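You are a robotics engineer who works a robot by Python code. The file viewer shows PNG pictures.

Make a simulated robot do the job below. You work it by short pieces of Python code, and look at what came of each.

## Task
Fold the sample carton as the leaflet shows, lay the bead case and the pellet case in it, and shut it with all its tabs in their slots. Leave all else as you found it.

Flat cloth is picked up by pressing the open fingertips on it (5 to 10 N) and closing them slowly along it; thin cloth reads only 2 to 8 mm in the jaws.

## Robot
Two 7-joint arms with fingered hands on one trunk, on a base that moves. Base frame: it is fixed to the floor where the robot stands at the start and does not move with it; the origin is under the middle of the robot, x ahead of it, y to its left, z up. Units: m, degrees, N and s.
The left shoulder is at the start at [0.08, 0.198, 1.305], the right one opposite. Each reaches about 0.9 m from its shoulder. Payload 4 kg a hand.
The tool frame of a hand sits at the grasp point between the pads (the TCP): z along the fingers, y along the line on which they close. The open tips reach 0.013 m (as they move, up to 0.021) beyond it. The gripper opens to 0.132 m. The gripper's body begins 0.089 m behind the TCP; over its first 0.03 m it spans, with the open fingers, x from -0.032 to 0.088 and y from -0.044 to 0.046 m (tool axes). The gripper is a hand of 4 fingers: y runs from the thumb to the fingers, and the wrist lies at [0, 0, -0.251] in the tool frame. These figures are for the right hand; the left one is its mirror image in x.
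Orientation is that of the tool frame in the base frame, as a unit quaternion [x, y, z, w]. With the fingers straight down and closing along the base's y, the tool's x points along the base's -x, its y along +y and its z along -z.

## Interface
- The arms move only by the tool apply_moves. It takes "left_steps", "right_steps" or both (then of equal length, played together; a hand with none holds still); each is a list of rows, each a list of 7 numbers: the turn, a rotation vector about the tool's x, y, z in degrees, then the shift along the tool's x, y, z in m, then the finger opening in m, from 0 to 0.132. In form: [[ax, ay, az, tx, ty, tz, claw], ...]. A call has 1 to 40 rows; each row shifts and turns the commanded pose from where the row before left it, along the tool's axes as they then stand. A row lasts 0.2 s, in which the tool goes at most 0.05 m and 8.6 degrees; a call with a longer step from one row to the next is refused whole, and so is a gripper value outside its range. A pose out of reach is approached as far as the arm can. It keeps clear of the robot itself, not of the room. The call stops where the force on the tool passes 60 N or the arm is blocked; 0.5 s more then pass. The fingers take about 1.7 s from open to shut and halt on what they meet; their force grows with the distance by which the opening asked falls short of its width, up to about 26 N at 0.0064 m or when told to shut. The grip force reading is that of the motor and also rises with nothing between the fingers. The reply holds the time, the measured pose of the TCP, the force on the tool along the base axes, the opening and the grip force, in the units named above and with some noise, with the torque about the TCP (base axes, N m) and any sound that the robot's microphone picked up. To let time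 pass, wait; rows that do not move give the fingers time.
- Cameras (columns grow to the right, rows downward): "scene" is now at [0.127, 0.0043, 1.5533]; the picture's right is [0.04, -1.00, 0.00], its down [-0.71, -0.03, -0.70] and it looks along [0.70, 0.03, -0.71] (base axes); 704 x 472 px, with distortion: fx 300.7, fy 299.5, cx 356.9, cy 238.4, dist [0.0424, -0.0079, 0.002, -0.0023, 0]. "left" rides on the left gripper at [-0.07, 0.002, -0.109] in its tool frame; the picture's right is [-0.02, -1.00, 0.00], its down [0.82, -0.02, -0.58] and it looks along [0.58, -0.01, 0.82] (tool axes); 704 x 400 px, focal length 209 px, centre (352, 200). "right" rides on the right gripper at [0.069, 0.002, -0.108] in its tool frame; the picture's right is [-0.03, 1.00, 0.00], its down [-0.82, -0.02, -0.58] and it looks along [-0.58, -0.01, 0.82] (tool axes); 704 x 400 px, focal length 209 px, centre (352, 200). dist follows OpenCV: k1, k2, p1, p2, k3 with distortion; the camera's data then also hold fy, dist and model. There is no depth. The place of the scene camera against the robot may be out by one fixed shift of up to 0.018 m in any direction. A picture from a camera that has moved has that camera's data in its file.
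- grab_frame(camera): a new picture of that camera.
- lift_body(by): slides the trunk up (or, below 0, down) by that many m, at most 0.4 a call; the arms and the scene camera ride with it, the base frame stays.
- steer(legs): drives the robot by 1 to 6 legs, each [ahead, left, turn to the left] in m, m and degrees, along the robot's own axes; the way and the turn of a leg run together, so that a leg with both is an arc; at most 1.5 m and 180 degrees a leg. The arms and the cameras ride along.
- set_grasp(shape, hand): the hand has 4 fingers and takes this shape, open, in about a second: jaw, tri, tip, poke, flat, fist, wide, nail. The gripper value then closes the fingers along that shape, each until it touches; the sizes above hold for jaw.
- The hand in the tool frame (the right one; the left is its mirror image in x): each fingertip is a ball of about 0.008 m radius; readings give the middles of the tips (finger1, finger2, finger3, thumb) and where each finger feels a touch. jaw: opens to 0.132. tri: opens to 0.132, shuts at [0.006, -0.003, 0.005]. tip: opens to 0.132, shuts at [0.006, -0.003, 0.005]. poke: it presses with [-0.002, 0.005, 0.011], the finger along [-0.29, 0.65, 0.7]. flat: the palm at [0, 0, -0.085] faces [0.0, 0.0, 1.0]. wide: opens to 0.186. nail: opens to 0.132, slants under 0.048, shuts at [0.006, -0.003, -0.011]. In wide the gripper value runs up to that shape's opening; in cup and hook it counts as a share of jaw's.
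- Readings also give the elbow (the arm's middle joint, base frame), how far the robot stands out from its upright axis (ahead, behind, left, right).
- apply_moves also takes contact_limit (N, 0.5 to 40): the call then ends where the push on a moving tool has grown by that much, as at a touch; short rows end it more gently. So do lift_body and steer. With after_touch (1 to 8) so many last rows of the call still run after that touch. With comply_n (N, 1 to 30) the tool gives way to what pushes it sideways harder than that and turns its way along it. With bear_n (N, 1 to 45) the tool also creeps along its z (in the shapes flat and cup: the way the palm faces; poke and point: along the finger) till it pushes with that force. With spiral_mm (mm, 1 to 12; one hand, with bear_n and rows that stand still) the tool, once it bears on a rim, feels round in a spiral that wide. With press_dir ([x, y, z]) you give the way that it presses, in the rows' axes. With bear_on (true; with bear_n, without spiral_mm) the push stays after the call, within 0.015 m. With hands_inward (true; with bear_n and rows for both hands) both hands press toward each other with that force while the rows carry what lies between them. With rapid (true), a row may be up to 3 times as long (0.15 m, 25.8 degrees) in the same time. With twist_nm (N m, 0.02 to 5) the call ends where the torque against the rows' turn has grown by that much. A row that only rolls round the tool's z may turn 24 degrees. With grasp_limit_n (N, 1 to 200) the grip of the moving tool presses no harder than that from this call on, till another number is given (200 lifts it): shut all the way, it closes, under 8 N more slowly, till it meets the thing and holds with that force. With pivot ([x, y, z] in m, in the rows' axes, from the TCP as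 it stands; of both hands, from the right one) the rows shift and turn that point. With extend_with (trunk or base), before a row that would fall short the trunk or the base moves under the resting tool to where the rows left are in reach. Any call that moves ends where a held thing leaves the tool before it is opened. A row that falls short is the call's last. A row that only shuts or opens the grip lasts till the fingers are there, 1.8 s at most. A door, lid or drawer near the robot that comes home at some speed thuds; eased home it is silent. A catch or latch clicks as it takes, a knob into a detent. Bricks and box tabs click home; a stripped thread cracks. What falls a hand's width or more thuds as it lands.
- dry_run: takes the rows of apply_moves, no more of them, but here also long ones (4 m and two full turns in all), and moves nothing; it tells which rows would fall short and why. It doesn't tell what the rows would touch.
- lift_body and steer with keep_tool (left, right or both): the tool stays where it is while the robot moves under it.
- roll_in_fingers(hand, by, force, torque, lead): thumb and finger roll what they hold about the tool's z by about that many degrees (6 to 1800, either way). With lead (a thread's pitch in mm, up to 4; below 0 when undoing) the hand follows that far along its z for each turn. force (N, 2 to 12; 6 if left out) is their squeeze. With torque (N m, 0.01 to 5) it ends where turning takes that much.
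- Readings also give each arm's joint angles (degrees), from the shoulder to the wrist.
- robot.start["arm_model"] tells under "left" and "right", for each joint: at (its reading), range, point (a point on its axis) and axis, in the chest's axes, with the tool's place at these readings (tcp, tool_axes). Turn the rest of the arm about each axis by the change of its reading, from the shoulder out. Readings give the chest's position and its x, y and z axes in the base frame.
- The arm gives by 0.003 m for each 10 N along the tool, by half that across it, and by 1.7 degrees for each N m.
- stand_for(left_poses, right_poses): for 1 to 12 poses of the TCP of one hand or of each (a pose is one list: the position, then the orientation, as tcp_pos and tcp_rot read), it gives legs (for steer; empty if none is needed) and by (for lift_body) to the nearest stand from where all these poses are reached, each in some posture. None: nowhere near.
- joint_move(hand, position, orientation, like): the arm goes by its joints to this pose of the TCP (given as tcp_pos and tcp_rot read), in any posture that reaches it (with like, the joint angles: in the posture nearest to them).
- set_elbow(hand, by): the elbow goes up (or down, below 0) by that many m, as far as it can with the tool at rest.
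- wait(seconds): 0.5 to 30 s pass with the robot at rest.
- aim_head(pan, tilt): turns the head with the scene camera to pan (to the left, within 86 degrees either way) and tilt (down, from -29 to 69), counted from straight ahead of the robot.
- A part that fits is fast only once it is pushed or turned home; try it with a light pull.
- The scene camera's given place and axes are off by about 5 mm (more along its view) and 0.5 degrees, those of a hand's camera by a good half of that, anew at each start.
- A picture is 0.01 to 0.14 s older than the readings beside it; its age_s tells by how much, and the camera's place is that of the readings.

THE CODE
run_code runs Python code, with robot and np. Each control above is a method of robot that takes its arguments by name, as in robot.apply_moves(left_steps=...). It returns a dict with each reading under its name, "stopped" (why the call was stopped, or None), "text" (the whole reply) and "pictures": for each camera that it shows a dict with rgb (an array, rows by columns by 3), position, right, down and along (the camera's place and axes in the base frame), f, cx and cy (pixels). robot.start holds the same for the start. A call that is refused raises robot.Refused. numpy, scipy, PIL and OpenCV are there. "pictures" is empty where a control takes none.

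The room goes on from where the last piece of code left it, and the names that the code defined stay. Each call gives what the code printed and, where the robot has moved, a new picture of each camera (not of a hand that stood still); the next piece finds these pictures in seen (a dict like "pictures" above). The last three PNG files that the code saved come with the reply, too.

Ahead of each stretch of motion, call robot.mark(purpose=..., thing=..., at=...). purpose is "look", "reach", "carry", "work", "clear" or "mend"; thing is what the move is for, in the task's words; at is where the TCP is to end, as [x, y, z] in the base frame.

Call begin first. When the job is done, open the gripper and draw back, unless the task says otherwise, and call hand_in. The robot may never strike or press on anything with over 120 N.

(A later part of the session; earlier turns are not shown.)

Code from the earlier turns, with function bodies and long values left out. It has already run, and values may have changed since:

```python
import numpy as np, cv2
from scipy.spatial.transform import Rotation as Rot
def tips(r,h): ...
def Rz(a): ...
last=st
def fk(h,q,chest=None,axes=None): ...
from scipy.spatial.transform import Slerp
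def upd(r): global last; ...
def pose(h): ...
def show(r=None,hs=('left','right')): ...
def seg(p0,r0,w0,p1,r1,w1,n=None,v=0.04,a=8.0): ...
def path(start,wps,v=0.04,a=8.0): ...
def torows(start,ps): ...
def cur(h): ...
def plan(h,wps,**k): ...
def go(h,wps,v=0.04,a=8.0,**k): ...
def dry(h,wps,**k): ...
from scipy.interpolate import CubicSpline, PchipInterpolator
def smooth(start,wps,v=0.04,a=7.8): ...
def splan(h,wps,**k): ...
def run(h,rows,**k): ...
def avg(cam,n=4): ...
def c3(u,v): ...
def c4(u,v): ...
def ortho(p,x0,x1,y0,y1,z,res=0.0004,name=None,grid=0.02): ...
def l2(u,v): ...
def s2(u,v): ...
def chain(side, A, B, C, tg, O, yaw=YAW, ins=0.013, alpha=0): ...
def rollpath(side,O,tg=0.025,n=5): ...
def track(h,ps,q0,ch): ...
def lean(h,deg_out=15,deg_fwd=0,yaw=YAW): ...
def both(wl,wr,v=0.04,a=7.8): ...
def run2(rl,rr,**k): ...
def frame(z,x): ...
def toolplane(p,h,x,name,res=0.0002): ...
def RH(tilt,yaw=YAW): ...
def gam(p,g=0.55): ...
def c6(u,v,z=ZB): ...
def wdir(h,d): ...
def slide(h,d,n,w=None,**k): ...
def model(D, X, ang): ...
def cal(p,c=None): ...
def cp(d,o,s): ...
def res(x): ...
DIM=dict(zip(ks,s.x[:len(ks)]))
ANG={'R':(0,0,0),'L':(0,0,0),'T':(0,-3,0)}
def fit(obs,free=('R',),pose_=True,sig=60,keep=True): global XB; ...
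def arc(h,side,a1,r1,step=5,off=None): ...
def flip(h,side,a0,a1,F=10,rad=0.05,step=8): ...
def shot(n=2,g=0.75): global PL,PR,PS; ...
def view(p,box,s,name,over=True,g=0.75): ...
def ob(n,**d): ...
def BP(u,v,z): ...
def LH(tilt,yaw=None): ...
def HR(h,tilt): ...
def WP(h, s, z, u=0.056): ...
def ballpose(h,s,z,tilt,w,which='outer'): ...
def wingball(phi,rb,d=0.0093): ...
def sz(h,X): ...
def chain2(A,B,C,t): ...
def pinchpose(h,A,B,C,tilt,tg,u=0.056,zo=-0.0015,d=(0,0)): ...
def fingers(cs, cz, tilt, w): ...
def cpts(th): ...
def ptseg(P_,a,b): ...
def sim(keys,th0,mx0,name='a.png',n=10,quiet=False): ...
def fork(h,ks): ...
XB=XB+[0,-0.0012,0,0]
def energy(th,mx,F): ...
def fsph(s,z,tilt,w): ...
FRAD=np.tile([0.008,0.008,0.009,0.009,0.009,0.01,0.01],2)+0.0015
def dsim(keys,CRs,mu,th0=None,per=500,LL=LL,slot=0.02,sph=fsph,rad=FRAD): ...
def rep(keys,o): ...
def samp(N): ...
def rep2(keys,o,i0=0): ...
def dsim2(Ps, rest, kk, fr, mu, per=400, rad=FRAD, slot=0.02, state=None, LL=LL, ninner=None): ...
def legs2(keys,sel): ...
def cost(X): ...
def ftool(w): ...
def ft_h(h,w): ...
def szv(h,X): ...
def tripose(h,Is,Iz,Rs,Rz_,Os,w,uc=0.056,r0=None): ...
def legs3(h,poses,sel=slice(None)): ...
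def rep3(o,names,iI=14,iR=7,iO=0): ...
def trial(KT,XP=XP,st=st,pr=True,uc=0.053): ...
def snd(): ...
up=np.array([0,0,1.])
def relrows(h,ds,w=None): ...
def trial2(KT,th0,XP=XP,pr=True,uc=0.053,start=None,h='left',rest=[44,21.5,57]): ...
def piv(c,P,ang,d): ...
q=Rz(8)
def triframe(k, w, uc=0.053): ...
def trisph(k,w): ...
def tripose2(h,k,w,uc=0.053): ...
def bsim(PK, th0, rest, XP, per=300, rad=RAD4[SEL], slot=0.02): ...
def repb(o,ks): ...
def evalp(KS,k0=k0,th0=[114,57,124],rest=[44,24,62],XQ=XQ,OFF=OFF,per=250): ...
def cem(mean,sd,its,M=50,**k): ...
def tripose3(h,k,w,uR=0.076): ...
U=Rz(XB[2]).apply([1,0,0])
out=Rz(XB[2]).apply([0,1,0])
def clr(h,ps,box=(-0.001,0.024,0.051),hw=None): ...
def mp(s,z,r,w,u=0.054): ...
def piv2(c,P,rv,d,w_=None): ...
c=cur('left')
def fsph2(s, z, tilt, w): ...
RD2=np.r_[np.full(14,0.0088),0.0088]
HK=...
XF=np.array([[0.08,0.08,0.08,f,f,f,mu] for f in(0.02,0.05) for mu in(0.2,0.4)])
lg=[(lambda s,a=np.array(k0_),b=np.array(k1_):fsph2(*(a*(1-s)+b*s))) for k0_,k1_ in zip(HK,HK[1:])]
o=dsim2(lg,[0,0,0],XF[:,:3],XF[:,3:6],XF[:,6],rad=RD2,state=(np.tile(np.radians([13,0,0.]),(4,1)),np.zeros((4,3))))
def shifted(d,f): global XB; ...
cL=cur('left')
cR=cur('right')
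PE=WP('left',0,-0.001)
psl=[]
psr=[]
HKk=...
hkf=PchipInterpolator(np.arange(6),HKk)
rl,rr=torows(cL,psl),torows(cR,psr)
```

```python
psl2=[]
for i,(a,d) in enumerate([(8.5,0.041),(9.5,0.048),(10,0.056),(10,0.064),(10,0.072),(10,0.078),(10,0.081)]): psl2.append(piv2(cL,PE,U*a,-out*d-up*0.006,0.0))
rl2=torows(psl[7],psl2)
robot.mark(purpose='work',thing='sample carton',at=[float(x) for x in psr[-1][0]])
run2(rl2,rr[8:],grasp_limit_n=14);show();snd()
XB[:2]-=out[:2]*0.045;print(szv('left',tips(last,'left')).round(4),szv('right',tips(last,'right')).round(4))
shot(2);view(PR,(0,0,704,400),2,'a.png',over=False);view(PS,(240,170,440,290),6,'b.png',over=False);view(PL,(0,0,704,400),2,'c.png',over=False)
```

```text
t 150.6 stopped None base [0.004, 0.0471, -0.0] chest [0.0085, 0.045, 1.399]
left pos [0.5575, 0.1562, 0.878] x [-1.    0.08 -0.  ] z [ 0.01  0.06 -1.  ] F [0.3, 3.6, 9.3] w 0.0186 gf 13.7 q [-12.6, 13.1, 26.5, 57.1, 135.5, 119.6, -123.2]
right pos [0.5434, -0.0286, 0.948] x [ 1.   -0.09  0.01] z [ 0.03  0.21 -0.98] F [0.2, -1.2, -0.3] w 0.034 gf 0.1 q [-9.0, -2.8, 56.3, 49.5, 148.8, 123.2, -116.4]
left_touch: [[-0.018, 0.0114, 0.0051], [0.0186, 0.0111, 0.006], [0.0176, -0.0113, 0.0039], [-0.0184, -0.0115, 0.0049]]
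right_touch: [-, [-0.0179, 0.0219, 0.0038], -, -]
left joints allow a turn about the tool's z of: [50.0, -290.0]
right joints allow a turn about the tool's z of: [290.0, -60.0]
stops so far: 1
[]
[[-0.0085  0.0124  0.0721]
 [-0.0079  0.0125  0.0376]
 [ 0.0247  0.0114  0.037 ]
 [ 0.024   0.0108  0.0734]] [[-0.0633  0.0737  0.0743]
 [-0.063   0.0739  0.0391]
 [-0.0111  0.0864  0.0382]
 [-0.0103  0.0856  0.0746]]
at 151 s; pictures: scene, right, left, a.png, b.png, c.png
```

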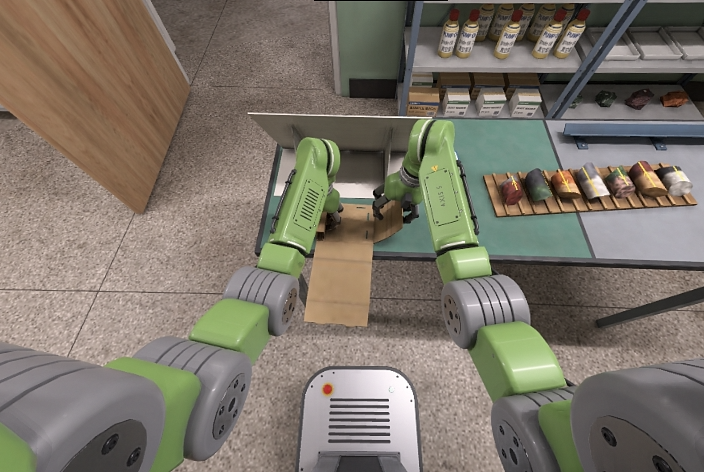

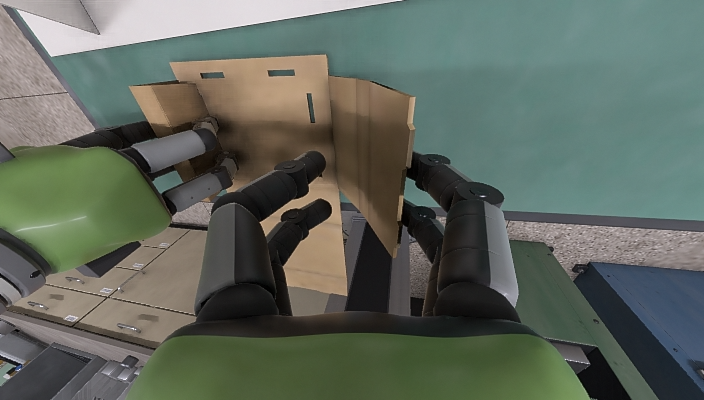

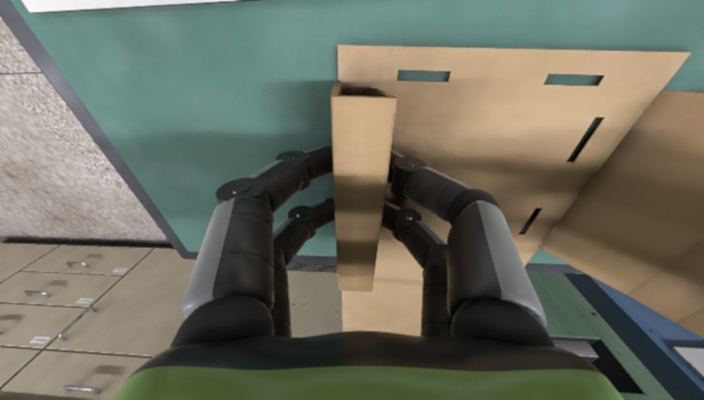

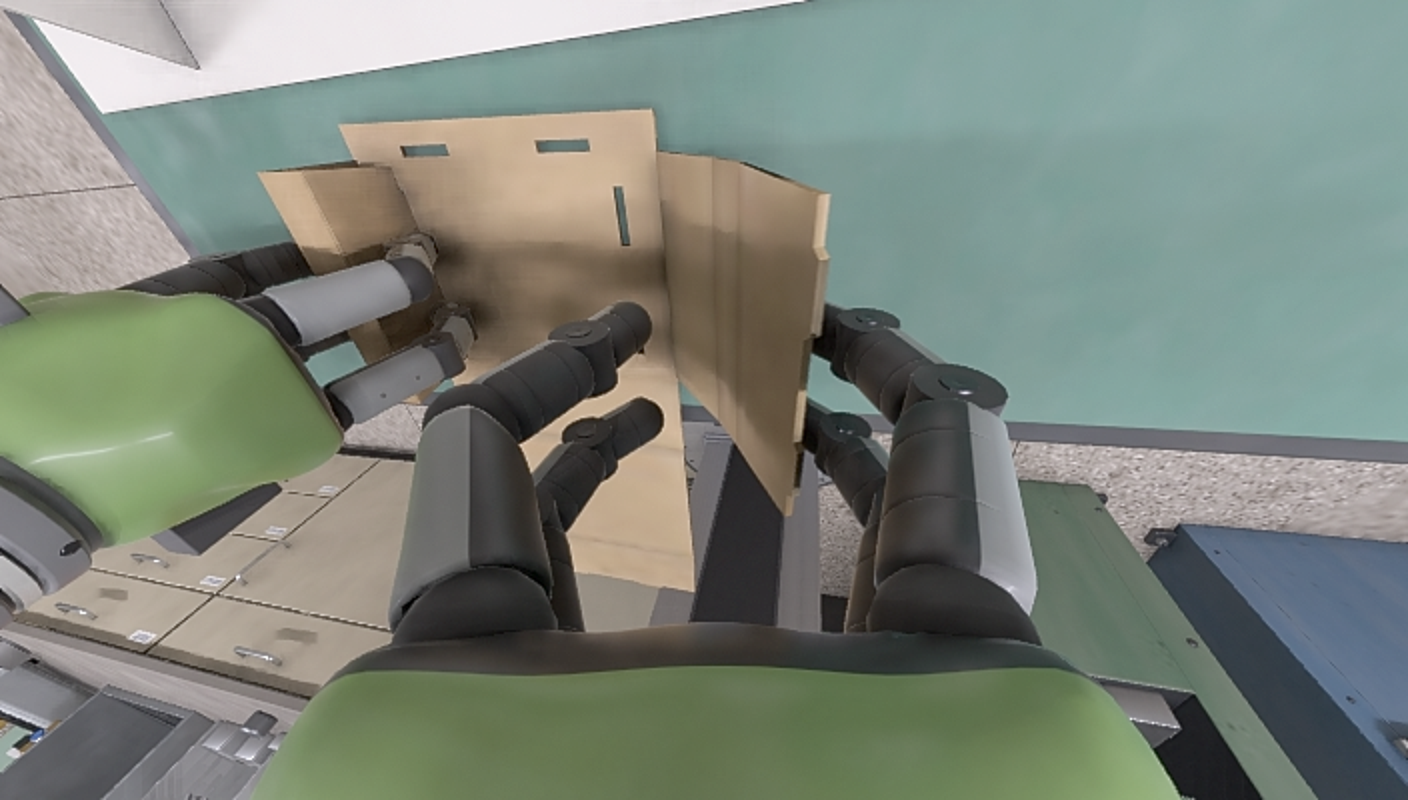

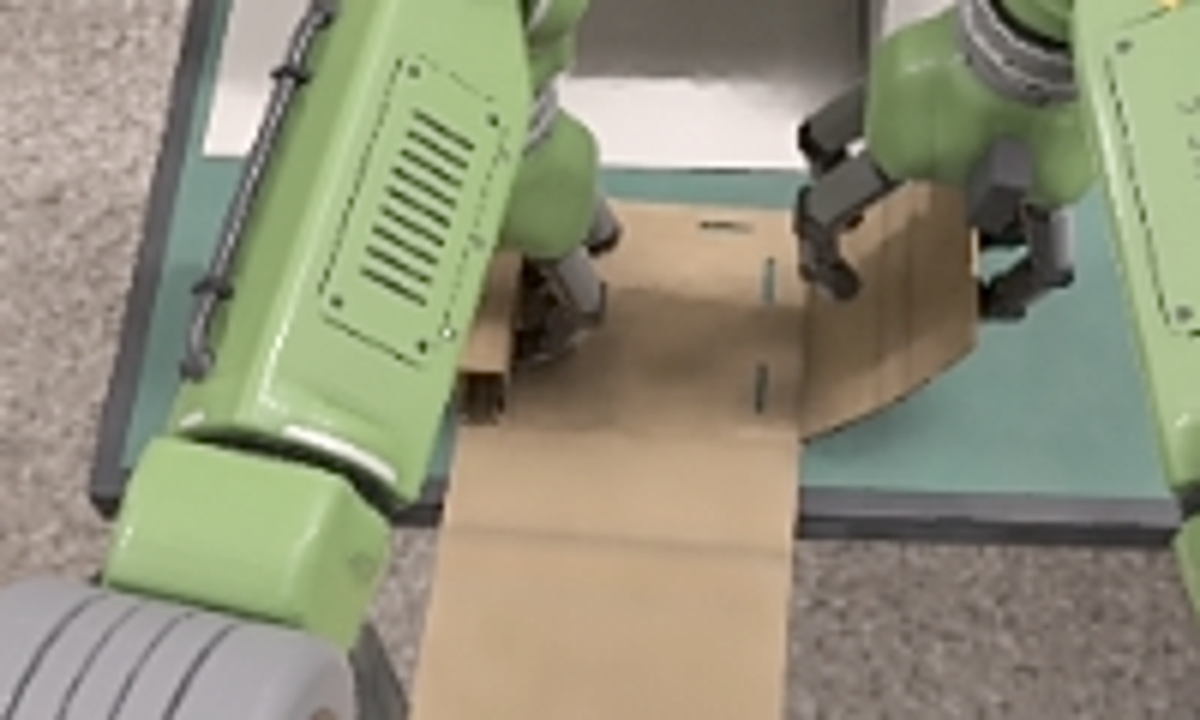

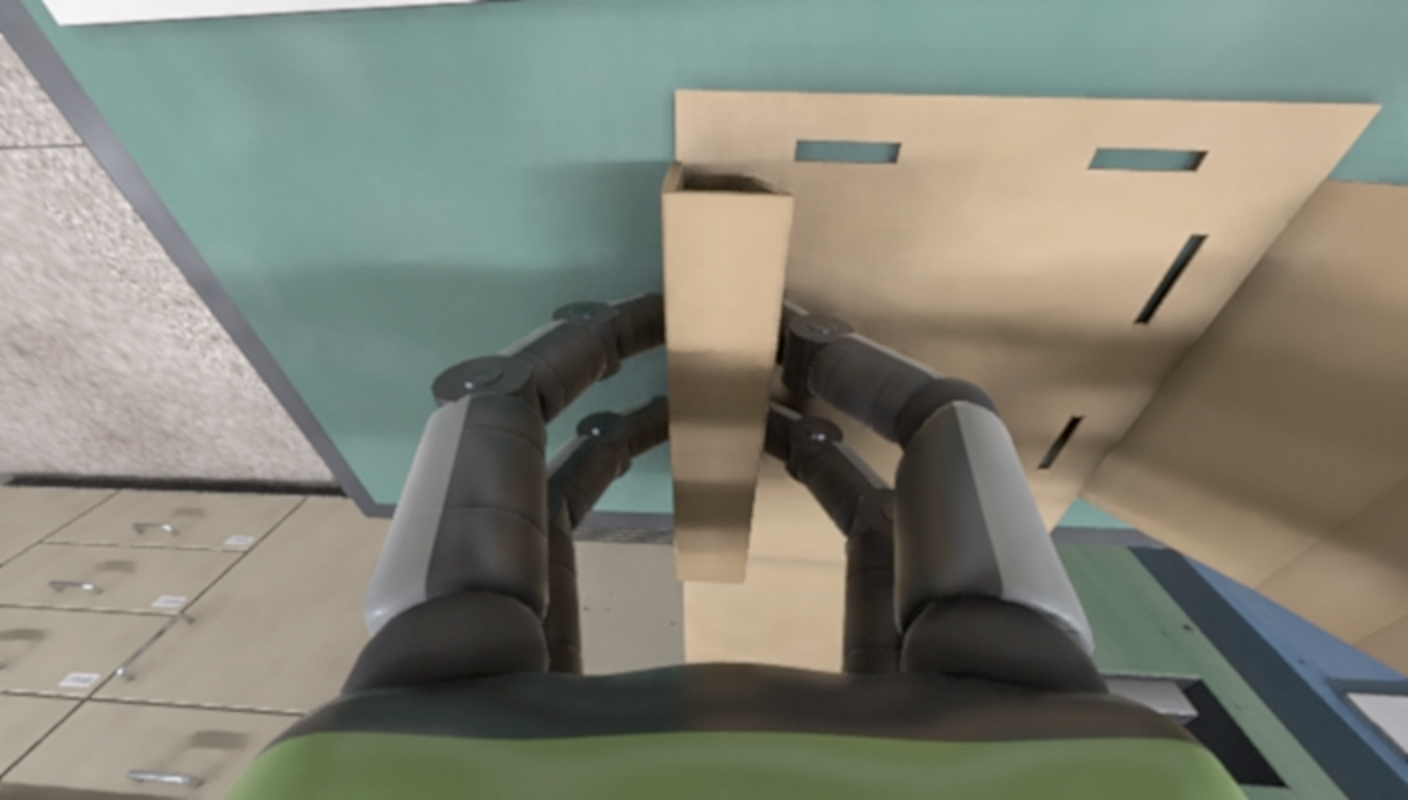

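```python
o1=ob('a',bFL=(339,125),bFR=(653,109),RAf=(658,151),RBf=(714,158),RCf=(745,163),RDf=(824,194),RDn=(788,515),RT3=(826,258),RS3=(618,187),RS2=(625,245),LF0=(402,151),LF1=(448,150),RF1=(537,147),RF0=(589,145))
o2=ob('c',bFL=(676,90),bFR=(1381,106),RAf=(1328,179),RS3=(1200,236),RS2=(1141,323),RS1=(1078,417),RS0=(1044,468),bNR=(1081,496),RBn=(1256,587),RCn=(1353,645))
o3=ob('b',bNR=(801,441),bNL=(458,421),RDn=(976,343))
ANG['R']=(48,15,5);fit([o1,o2,o3],free=('R',));U=Rz(XB[2]).apply([1,0,0]);out=Rz(XB[2]).apply([0,1,0])
m=model(DIM,XB,ANG);print({k:sz('right',m[k]).round(4) for k in ['RBf','RCf','RT3']},szv('right',tips(last,'right')).round(4))
view(PR,(0,0,704,400),2,'a.png')
def lrow(h,p,n=6): 
    c=cur(h);sl=Slerp([0,1],Rot.concatenate([c[1],p[1]]));return torows(c,[(c[0]+(p[0]-c[0])*s,sl(s),p[2]) for s in np.linspace(0,1,n+1)[1:]])
for lean in(-15,-22,-28):
  for tl in(25,35,45):
    pl=ballpose('left',0.010,0.03,lean,0.034,'mid');pr=pinchpose('right',10,105,25,tl,0.028,zo=0.0045)
    t=robot.dry_run(left_steps=lrow('left',pl),right_steps=lrow('right',pr))['text'];print(lean,tl,t[:260].replace('\n',' | ') if not t.startswith('every') else 'ok')
```

```text
pose [ 0.4931  0.0122 -4.2837  0.8622] {'R': array([48.9,  5. ,  6. ])} rms 0.69
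{'RBf': array([-0.032 ,  0.0374,  0.1126]), 'RCf': array([-0.0439,  0.0538,  0.1126]), 'RT3': array([-0.0686,  0.0965,  0.0965])} [[-0.0643  0.0737  0.0708]
 [-0.0637  0.0739  0.0356]
 [-0.0117  0.0864  0.0353]
 [-0.0113  0.0856  0.0717]]
-15 25 ok
-15 35 right hand would fall short: row 6 (row 6: the arm would meet the other arm; short by 0.006 m and 7.0 degrees; the last pose is in reach with the trunk moved by -0.2 m; with extend_with the robot looks for a place from which the rows are in reach) | left fingert
-15 45 right hand would fall short: row 5, 6 (row 5: the arm would meet the other arm; short by 0.009 m and 11.0 degrees; no clear posture reaches the last pose from here; it does with the base 0.071 m ahead and 0.071 to the left and the trunk moved by -0.15; with ex
-22 25 ok
-22 35 ok
-22 45 right hand would fall short: row 6 (row 6: the arm would meet the other arm; short by 0.007 m and 9.0 degrees; no clear posture reaches the last pose from here; it does with the base 0.071 m ahead and 0.071 to the left and the trunk moved by -0.15; with extend
-28 25 ok
-28 35 ok
-28 45 right hand would fall short: row 6 (row 6: the arm would meet the other arm; short by 0.002 m and 3.0 degrees; no clear posture reaches the last pose from here; it does with the base 0.071 m ahead and 0.071 to the left and the trunk moved by -0.15; with extend
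at 151 s; pictures: scene, a.png
```

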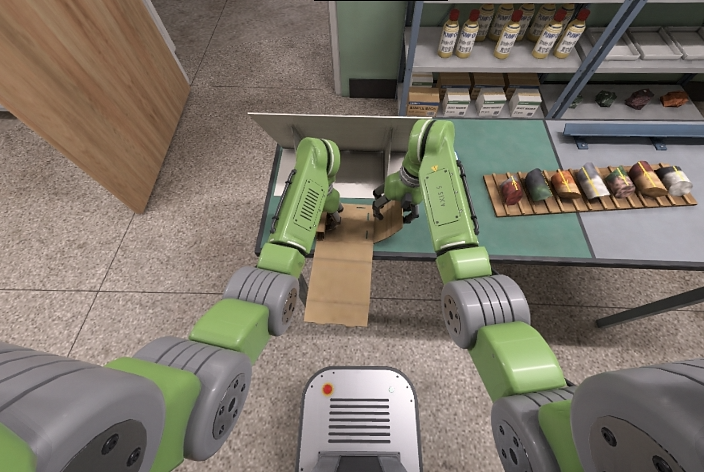

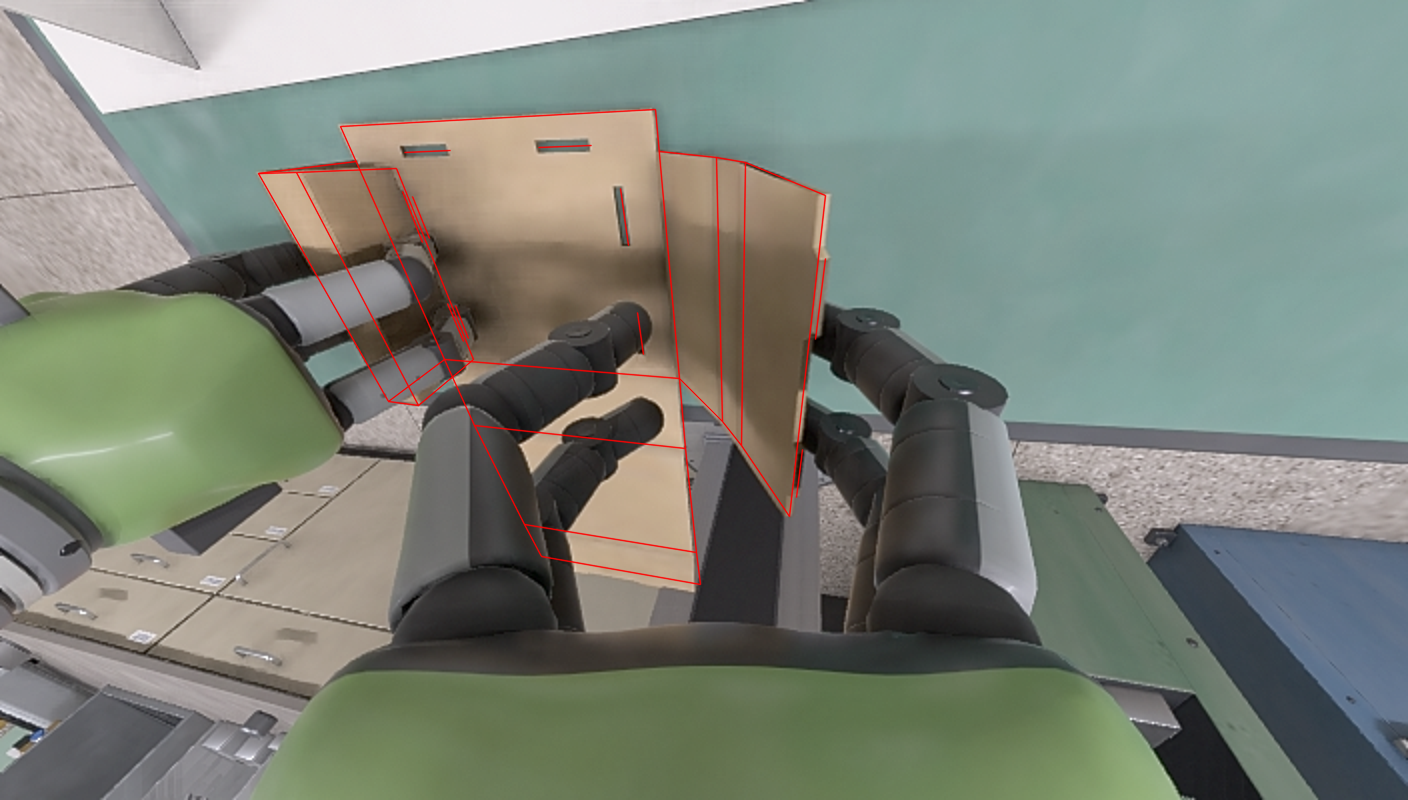

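```python
w=0.036
KF=[(-0.034,0.100,-10,w),(-0.012,0.094,-11,w),(0.010,0.085,-12,w),(0.030,0.072,-13,w),(0.045,0.056,-12,w),(0.054,0.040,-6,w),(0.056,0.026,3,w),(0.050,0.016,14,w),(0.040,0.012,25,w),(0.028,0.012,36,w)]
def forksim(KF,rest,XP):
    o=dsim2(legs2(KF,slice(None)),rest,XP[:,:3],XP[:,3:6],XP[:,6],rad=FRAD-0.0005)
    f=lambda x:'%3.0f..%3.0f'%(x.min(),x.max())
    for k,d in zip(KF[1:],o): print(np.round(k[:3],3).tolist(),'A',f(d['th'][:,0]),'B',f(d['th'][:,1]),'C',f(d['th'][:,2]),'t',f(d['t'][:,7]*1e3),'tip',f(d['tip'][:,0]*1e3),f(d['tip'][:,1]*1e3),'Fi',f(np.linalg.norm(d['F'][:,7:].sum(1),axis=1)),'Fo',f(np.linalg.norm(d['F'][:,:7].sum(1),axis=1)))
for rest,kB,kC in(([42,50,10],0.06,0.09),([42,38,25],0.09,0.1)):
    XP_=np.array([[kA,kB*s,kC,0.02,0.03,0.035,mu] for kA in(0.04,0.09) for s in(0.8,1.3) for mu in(0.2,0.4)]);print(rest,cpts(rest)[3].round(3));forksim(KF,rest,XP_)
```

```text
[42, 50, 10] [-0.025  0.101]
[-0.012, 0.094, -11.0] A  53.. 57 B  51.. 56 C  10.. 10 t  34.. 36 tip   2..  3 101..104 Fi   1..  1 Fo   0..  0
[0.01, 0.085, -12.0] A  61.. 74 B  53.. 70 C  10.. 10 t  23.. 33 tip  28.. 35  89.. 96 Fi   1..  1 Fo   0..  0
[0.03, 0.072, -13.0] A  73.. 89 B  62.. 81 C  10.. 13 t  17.. 30 tip  51.. 64  69.. 75 Fi   1..  1 Fo   0..  0
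[0.045, 0.056, -12.0] A  46..103 B  72..126 C  10.. 14 t  13.. 58 tip  35.. 81  36.. 44 Fi   0..  2 Fo   0..  3
[0.054, 0.04, -6.0] A  39..117 B  80..138 C  10.. 19 t  10.. 67 tip  30.. 85  15.. 19 Fi   0..  2 Fo   0..  3
[0.056, 0.026, 3.0] A  37..123 B  94..142 C  -1.. 23 t  13.. 70 tip  27.. 82  -1.. 11 Fi   0..  8 Fo   0..  3
[0.05, 0.016, 14.0] A  26..128 B 112..142 C -42.. 24 t  13.. 74 tip  24.. 82  -3.. 15 Fi   0.. 19 Fo   0..  6
[0.04, 0.012, 25.0] A  24..137 B  95..137 C -77.. 25 t   6.. 66 tip  24.. 81  -3.. 24 Fi   0.. 25 Fo   0..  6
[0.028, 0.012, 36.0] A  24..112 B 103..147 C -23.. 43 t   9.. 51 tip  21.. 69  -4.. 41 Fi   0.. 24 Fo   0.. 10
[42, 38, 25] [-0.027  0.1  ]
[-0.012, 0.094, -11.0] A  54.. 59 B  39.. 45 C  25.. 25 t  33.. 36 tip   3..  4 100..103 Fi   1..  1 Fo   0..  0
[0.01, 0.085, -12.0] A  62.. 76 B  42.. 59 C  25.. 29 t  22.. 32 tip  29.. 37  87.. 95 Fi   1..  1 Fo   0..  0
[0.03, 0.072, -13.0] A  74.. 94 B  48.. 68 C  25.. 33 t  13.. 29 tip  51.. 67  67.. 72 Fi   1..  2 Fo   0..  0
[0.045, 0.056, -12.0] A  93..109 B  59.. 72 C  25.. 38 t   8.. 22 tip  69.. 84  39.. 41 Fi   2..  3 Fo   0..  2
[0.054, 0.04, -6.0] A 107..122 B  70.. 79 C  25.. 39 t   5.. 19 tip  72.. 85   7.. 15 Fi   2..  4 Fo   0..  3
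[0.056, 0.026, 3.0] A 112..124 B  82.. 89 C   8.. 40 t  12.. 22 tip  67.. 82  -1.. -0 Fi   6.. 12 Fo   0..  5
[0.05, 0.016, 14.0] A 102..127 B  89..116 C -31.. 54 t  12.. 34 tip  51.. 83  -4.. -1 Fi   7.. 23 Fo   0..  7
[0.04, 0.012, 25.0] A  90..123 B  59..114 C -26.. 71 t   8.. 40 tip  35.. 80  -3.. 33 Fi   1.. 21 Fo   0..  5
[0.028, 0.012, 36.0] A  82..113 B  65..124 C  -1.. 83 t   9.. 39 tip  22.. 70  -3.. 26 Fi   1.. 20 Fo   0..  6
at 151 s; pictures: none, as the robot has not moved
```

```python
KF=[(-0.012,0.098,-10,w),(0.006,0.086,-12,w),(0.024,0.073,-13,w),(0.039,0.059,-13,w),(0.047,0.044,-8,w),(0.051,0.030,2,w),(0.048,0.019,14,w),(0.039,0.0135,26,w),(0.028,0.012,36,w)]
for rest,kB,kC in(([38,50,40],0.06,0.07),([38,48,48],0.06,0.06)):
    XP_=np.array([[kA,kB*s,kC,0.02,0.03,0.035,mu] for kA in(0.03,0.07) for s in(0.8,1.3) for mu in(0.2,0.4)]);print(rest,cpts(rest)[3].round(3));forksim(KF,rest,XP_)
```

```text
[38, 50, 40] [-0.009  0.089]
[0.006, 0.086, -12.0] A  39.. 40 B  63.. 66 C  41.. 44 t  51.. 52 tip   9..  9  78.. 78 Fi   1..  1 Fo   0..  0
[0.024, 0.073, -13.0] A  48.. 51 B  70.. 75 C  43.. 48 t  47.. 49 tip  27.. 28  64.. 65 Fi   0..  1 Fo   0..  3
[0.039, 0.059, -13.0] A  55.. 94 B  64..124 C  40.. 42 t  14.. 25 tip  31.. 69   9.. 39 Fi   0..  2 Fo   0.. 15
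[0.047, 0.044, -8.0] A  24.. 97 B  79..127 C  37.. 55 t  20.. 73 tip  19.. 65  20.. 25 Fi   0..  2 Fo   0..  3
[0.051, 0.03, 2.0] A  21..104 B  85..127 C  45.. 63 t  23.. 79 tip  17.. 59   3.. 19 Fi   0..  2 Fo   1..  3
[0.048, 0.019, 14.0] A  17..100 B  88..127 C  45.. 63 t  32.. 81 tip  16.. 48  -0.. 19 Fi   0..  4 Fo   2..  3
[0.039, 0.014, 26.0] A  10.. 91 B  91..119 C  45.. 73 t  38.. 77 tip  12.. 34   0.. 29 Fi   0..  3 Fo   1..  2
[0.028, 0.012, 36.0] A  10.. 83 B  94..108 C  45.. 84 t  39.. 66 tip   7.. 22   0.. 40 Fi   0..  3 Fo   1..  2
[38, 48, 48] [-0.005  0.086]
[0.006, 0.086, -12.0] A  38.. 40 B  58.. 60 C  49.. 50 t  53.. 54 tip   6..  7  77.. 77 Fi   1..  1 Fo   0..  0
[0.024, 0.073, -13.0] A  35.. 48 B  68.. 71 C  49.. 51 t  50.. 64 tip   9.. 25  63.. 71 Fi   0..  0 Fo   2..  5
[0.039, 0.059, -13.0] A  29.. 54 B 100..125 C  48.. 51 t  19.. 69 tip  19.. 26   4.. 39 Fi   0..  0 Fo   2..  8
[0.047, 0.044, -8.0] A  20.. 31 B 104..124 C  42.. 66 t  64.. 78 tip  14.. 24  19.. 25 Fi   0..  0 Fo   2..  2
[0.051, 0.03, 2.0] A  19.. 29 B 104..124 C  50.. 72 t  70.. 83 tip  13.. 21  13.. 19 Fi   0..  0 Fo   2..  2
[0.048, 0.019, 14.0] A  16.. 26 B 104..123 C  50.. 73 t  74.. 85 tip  11.. 20  14.. 20 Fi   0..  0 Fo   2..  2
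[0.039, 0.014, 26.0] A   9.. 18 B  96..115 C  50.. 74 t  73.. 81 tip   7.. 16  25.. 28 Fi   0..  0 Fo   1..  2
[0.028, 0.012, 36.0] A   7.. 17 B  87..105 C  50.. 74 t  61.. 70 tip   1.. 10  35.. 40 Fi   0..  0 Fo   1..  2
at 151 s; pictures: none, as the robot has not moved
```

```python
TG=0.029
p1=pinchpose('right',60,8,8,-12,TG,zo=0.0045,d=(0,0.0007));print(p1[0],cur('right')[0])
robot.mark(purpose='reach',thing='sample carton',at=[float(x) for x in p1[0]])
rows=splan('right',[(p1[0],p1[1],0.012)],v=0.004,a=4)+[[0,0,0,0,0,0,0.0]]
run('right',rows,grasp_limit_n=18);show();print(szv('right',tips(last,'right')).round(4),last['right_fingertips'])
shot(2);view(PR,(152,30,552,330),3,'a.png',over=False);view(PS,(280,170,440,290),7,'b.png',over=False)
```

```text
[ 0.5459 -0.0317  0.9557] [ 0.5434 -0.0286  0.948 ]
t 152.1 stopped None base [0.004, 0.0471, -0.0] chest [0.0085, 0.0445, 1.399]
left pos [0.559, 0.1546, 0.8785] x [-1.    0.08 -0.  ] z [ 0.01  0.06 -1.  ] F [0.2, 4.0, 8.7] w 0.0187 gf 14.7 q [-12.5, 12.9, 26.6, 57.3, 136.0, 119.6, -123.2]
right pos [0.5458, -0.0322, 0.9561] x [ 1.   -0.07 -0.  ] z [ 0.01  0.21 -0.98] F [-0.3, -0.4, -0.3] w 0.0152 gf 18.8 q [-8.5, -1.6, 57.1, 47.9, 147.8, 125.3, -118.8]
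left_touch: [[-0.0183, 0.0115, 0.0051], [0.0183, 0.0114, 0.0045], [0.0195, -0.0107, 0.0033], [-0.0175, -0.0123, 0.0092]]
right_touch: [[0.0183, 0.0025, 0.0001], [-0.019, 0.0018, 0.001], [-0.0184, -0.0006, 0.0008], [0.018, -0.0016, 0.0014]]
right joints allow a turn about the tool's z of: [300.0, -50.0]
stops so far: 1
[[-0.0468  0.0923  0.0742]
 [-0.0489  0.0912  0.0374]
 [-0.0344  0.0961  0.0375]
 [-0.0329  0.0951  0.0733]] [[0.0183, 0.0068, 0.0008], [-0.0185, 0.009, 0.0016], [-0.0184, -0.0062, -0.0002], [0.0174, -0.0074, 0.001]]
at 152 s; pictures: scene, right, a.png, b.png
```

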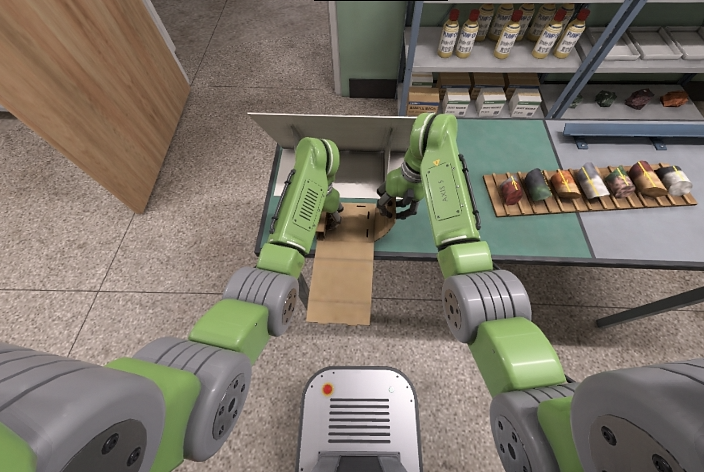

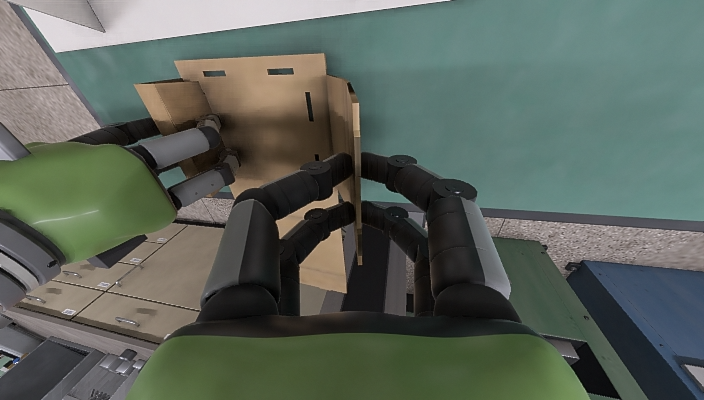

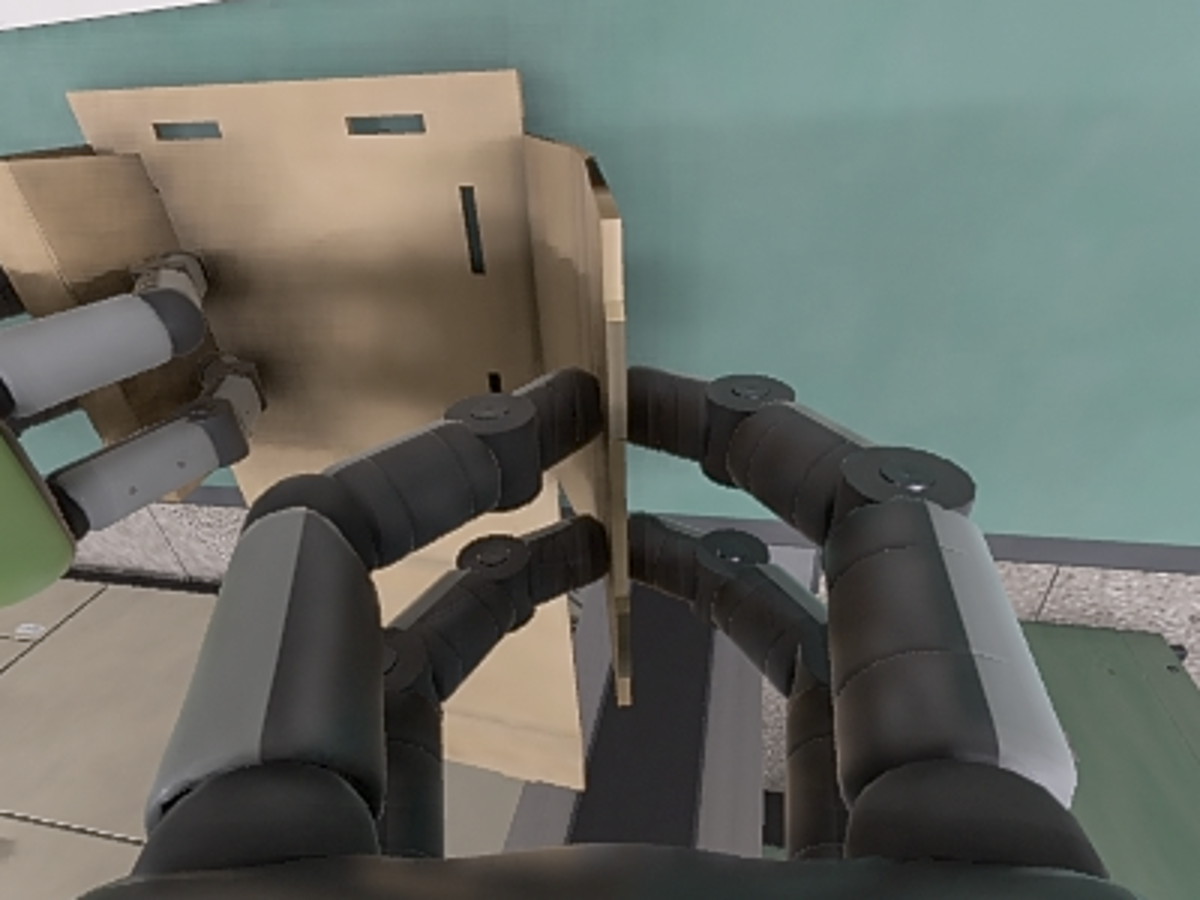

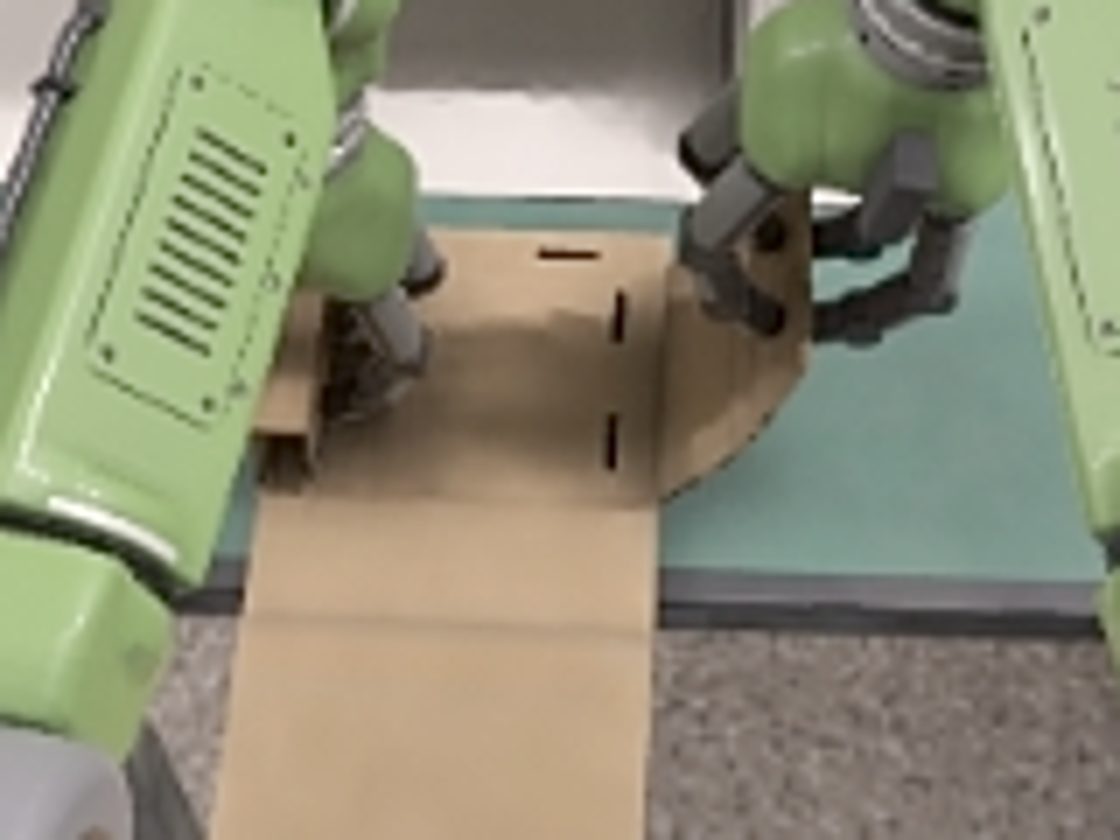

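```python
c=cur('right');q=cal(PR);px=ob('a',f=(612,218),n=(625,706))[1]
def rayt(uv):
    d=q['along']+q['right']*(uv[0]-q['cx'])/q['f']+q['down']*(uv[1]-q['cy'])/q['f'];return c[1].inv().apply(q['position']-c[0]),c[1].inv().apply(d)
for zt in(-0.02,-0.016,-0.012,-0.008):
    P_=[o_+d*(zt-o_[2])/d[2] for o_,d in map(rayt,px.values())];print(zt,np.round(P_,4).tolist(),np.linalg.norm(P_[0]-P_[1]).round(4))
print(szv('left',tips(last,'left')).round(4))
```

```text
Traceback (most recent call last):
  File "code122", line 1, in <module>
    c=cur('right');q=cal(PR);px=ob('a',f=(612,218),n=(625,706))[1]
                                ~~^^^^^^^^^^^^^^^^^^^^^^^^^^^^^
TypeError: ob() got multiple values for argument 'n'
at 152 s; pictures: none, as the robot has not moved
```

```python
c=cur('right');q=cal(PR);px=ob('a',ff=(612,218),nn=(625,706))[1]
def rayt(uv):
    d=q['along']+q['right']*(uv[0]-q['cx'])/q['f']+q['down']*(uv[1]-q['cy'])/q['f'];return c[1].inv().apply(q['position']-c[0]),c[1].inv().apply(d)
for zt in(-0.02,-0.016,-0.012,-0.008):
    P_=[o_+d*(zt-o_[2])/d[2] for o_,d in map(rayt,px.values())];print(zt,np.round(P_,4).tolist(),np.linalg.norm(P_[0]-P_[1]).round(4))
print(szv('left',tips(last,'left')).round(4))
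```

```text
-0.02 [[0.0566, 0.0022, -0.02], [-0.049, 0.0034, -0.02]] 0.1056
-0.016 [[0.0559, 0.0023, -0.016], [-0.0542, 0.0034, -0.016]] 0.1101
-0.012 [[0.0552, 0.0023, -0.012], [-0.0594, 0.0035, -0.012]] 0.1146
-0.008 [[0.0545, 0.0023, -0.008], [-0.0646, 0.0036, -0.008]] 0.119
[[-0.006   0.0127  0.0726]
 [-0.0057  0.0129  0.0381]
 [ 0.0269  0.012   0.0372]
 [ 0.0259  0.0118  0.0735]]
at 152 s; pictures: none, as the robot has not moved
```

```python
TG=0.026
def pp(k): return pinchpose('right',*k,TG,zo=0.001,d=(0.0,0.001))
KP=np.array([(58,10,12,-12),(52,22,20,2),(42,42,26,16),(28,70,30,29),(14,95,32,39),(4,112,32,41),(0,85,65,41),(0,55,98,41)])
kpf=PchipInterpolator(np.arange(len(KP)),KP);cR=cur('right');cL=cur('left');print(pp(KP[0])[0]-cR[0])
lam=np.r_[np.linspace(0,3,11)[1:],3.33,3.67,4.0]
psr=[pp(kpf(l)) for l in lam];e0=cR[0]-pp(KP[0])[0];psr=[(p+e0*max(0,1-(i+1)/3),r,0.0) for i,(p,r,_) in enumerate(psr)]
off=up*0.003+out*0.0015
psl=[cL]*3
for i,t in enumerate([2,-2,-7,-12,-17,-21,-25,-28,-28,-28]):
    p=ballpose('left',-0.0105,0.0115,t,0.033,'outer');psl.append((p[0]+off,p[1],0.033))
rl,rr=torows(cL,psl),torows(cR,psr);print(np.round(rl,3)[2:6]);print(np.round(rr,3))
d=robot.dry_run(left_steps=rl,right_steps=rr)['text'];print(d[:300])
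if d.startswith('every'):
    robot.mark(purpose='work',thing='sample carton',at=[float(x) for x in psr[-1][0]])
    run2(rl,rr);show();snd();print(szv('left',tips(last,'left')).round(4),szv('right',tips(last,'right')).round(4))
    shot(2);view(PR,(0,0,704,400),2,'a.png',over=False);view(PS,(280,170,440,290),7,'b.png',over=False);view(PL,(0,0,704,400),2,'c.png',over=False)
```

```text
[ 0.0003  0.0022 -0.007 ]
[[ 0.     0.     0.     0.     0.     0.     0.   ]
 [ 1.219  0.231 -0.413 -0.001 -0.001 -0.002  0.033]
 [ 4.    -0.     0.     0.     0.    -0.002  0.033]
 [ 5.    -0.     0.     0.     0.001 -0.002  0.033]]
[[-4.138  0.225  0.12   0.    -0.002  0.003  0.   ]
 [-4.2    0.    -0.     0.    -0.002  0.003  0.   ]
 [-4.2    0.     0.     0.    -0.002  0.003  0.   ]
 [-4.217  0.     0.     0.    -0.001  0.001  0.   ]
 [-4.248  0.    -0.     0.    -0.001  0.002  0.   ]
 [-4.202  0.    -0.    -0.    -0.002  0.002  0.   ]
 [-4.088  0.     0.    -0.    -0.002  0.002  0.   ]
 [-4.078  0.    -0.     0.    -0.003  0.003  0.   ]
 [-3.947  0.     0.    -0.    -0.003  0.003  0.   ]
 [-3.62   0.     0.     0.    -0.003  0.004  0.   ]
 [-3.98   0.    -0.    -0.    -0.004  0.004  0.   ]
 [-3.803  0.    -0.    -0.    -0.004  0.004  0.   ]
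 [-2.217  0.     0.     0.    -0.004  0.003  0.   ]]
every row is in reach
left fingertips at the last pose, as now bent (base frame): [[0.576, 0.169, 0.875], [0.54, 0.17, 0.875], [0.538, 0.143, 0.891], [0.575, 0.141, 0.89]]
right fingertips at the last pose, as now bent (base frame): [[0.564, -0.018, 0.914], [0.528, -0.016, 0.915], [0.529, -0.005, 0.
t 155.4 stopped None base [0.004, 0.0471, -0.0] chest [0.0093, 0.0467, 1.3993]
left pos [0.5565, 0.1571, 0.8876] x [-1.    0.08  0.  ] z [-0.04 -0.46 -0.89] F [-0.1, -1.3, 0.8] w 0.034 gf 0.2 q [3.5, 18.7, 12.8, 64.6, 164.8, 123.1, -137.0]
right pos [0.5491, -0.0093, 0.9118] x [ 1.   -0.08  0.01] z [-0.04 -0.63 -0.78] F [0.0, 0.3, 2.5] w 0.0151 gf 17.8 q [-32.3, 39.6, 21.0, 15.0, 106.2, 123.6, -94.5]
left_touch: [-, -, -, [-0.0181, -0.0324, -0.029]]
right_touch: [[0.0182, 0.0028, 0.0003], [-0.0193, 0.0035, 0.0008], [-0.019, 0.0003, 0.0017], [0.0187, -0.0011, 0.0011]]
left joints allow a turn about the tool's z of: [30.0, -250.0]
right joints allow a turn about the tool's z of: [270.0, -80.0]
stops so far: 1
[]
[[-0.0104  0.0105  0.0702]
 [-0.0106  0.0104  0.0345]
 [ 0.0323  0.0318  0.0341]
 [ 0.0326  0.0327  0.07  ]] [[-0.0231  0.0541  0.0757]
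 [-0.0252  0.0546  0.0389]
 [-0.0122  0.0465  0.0391]
 [-0.0122  0.045   0.0749]]
at 155 s; pictures: scene, right, left, a.png, b.png, c.png
```

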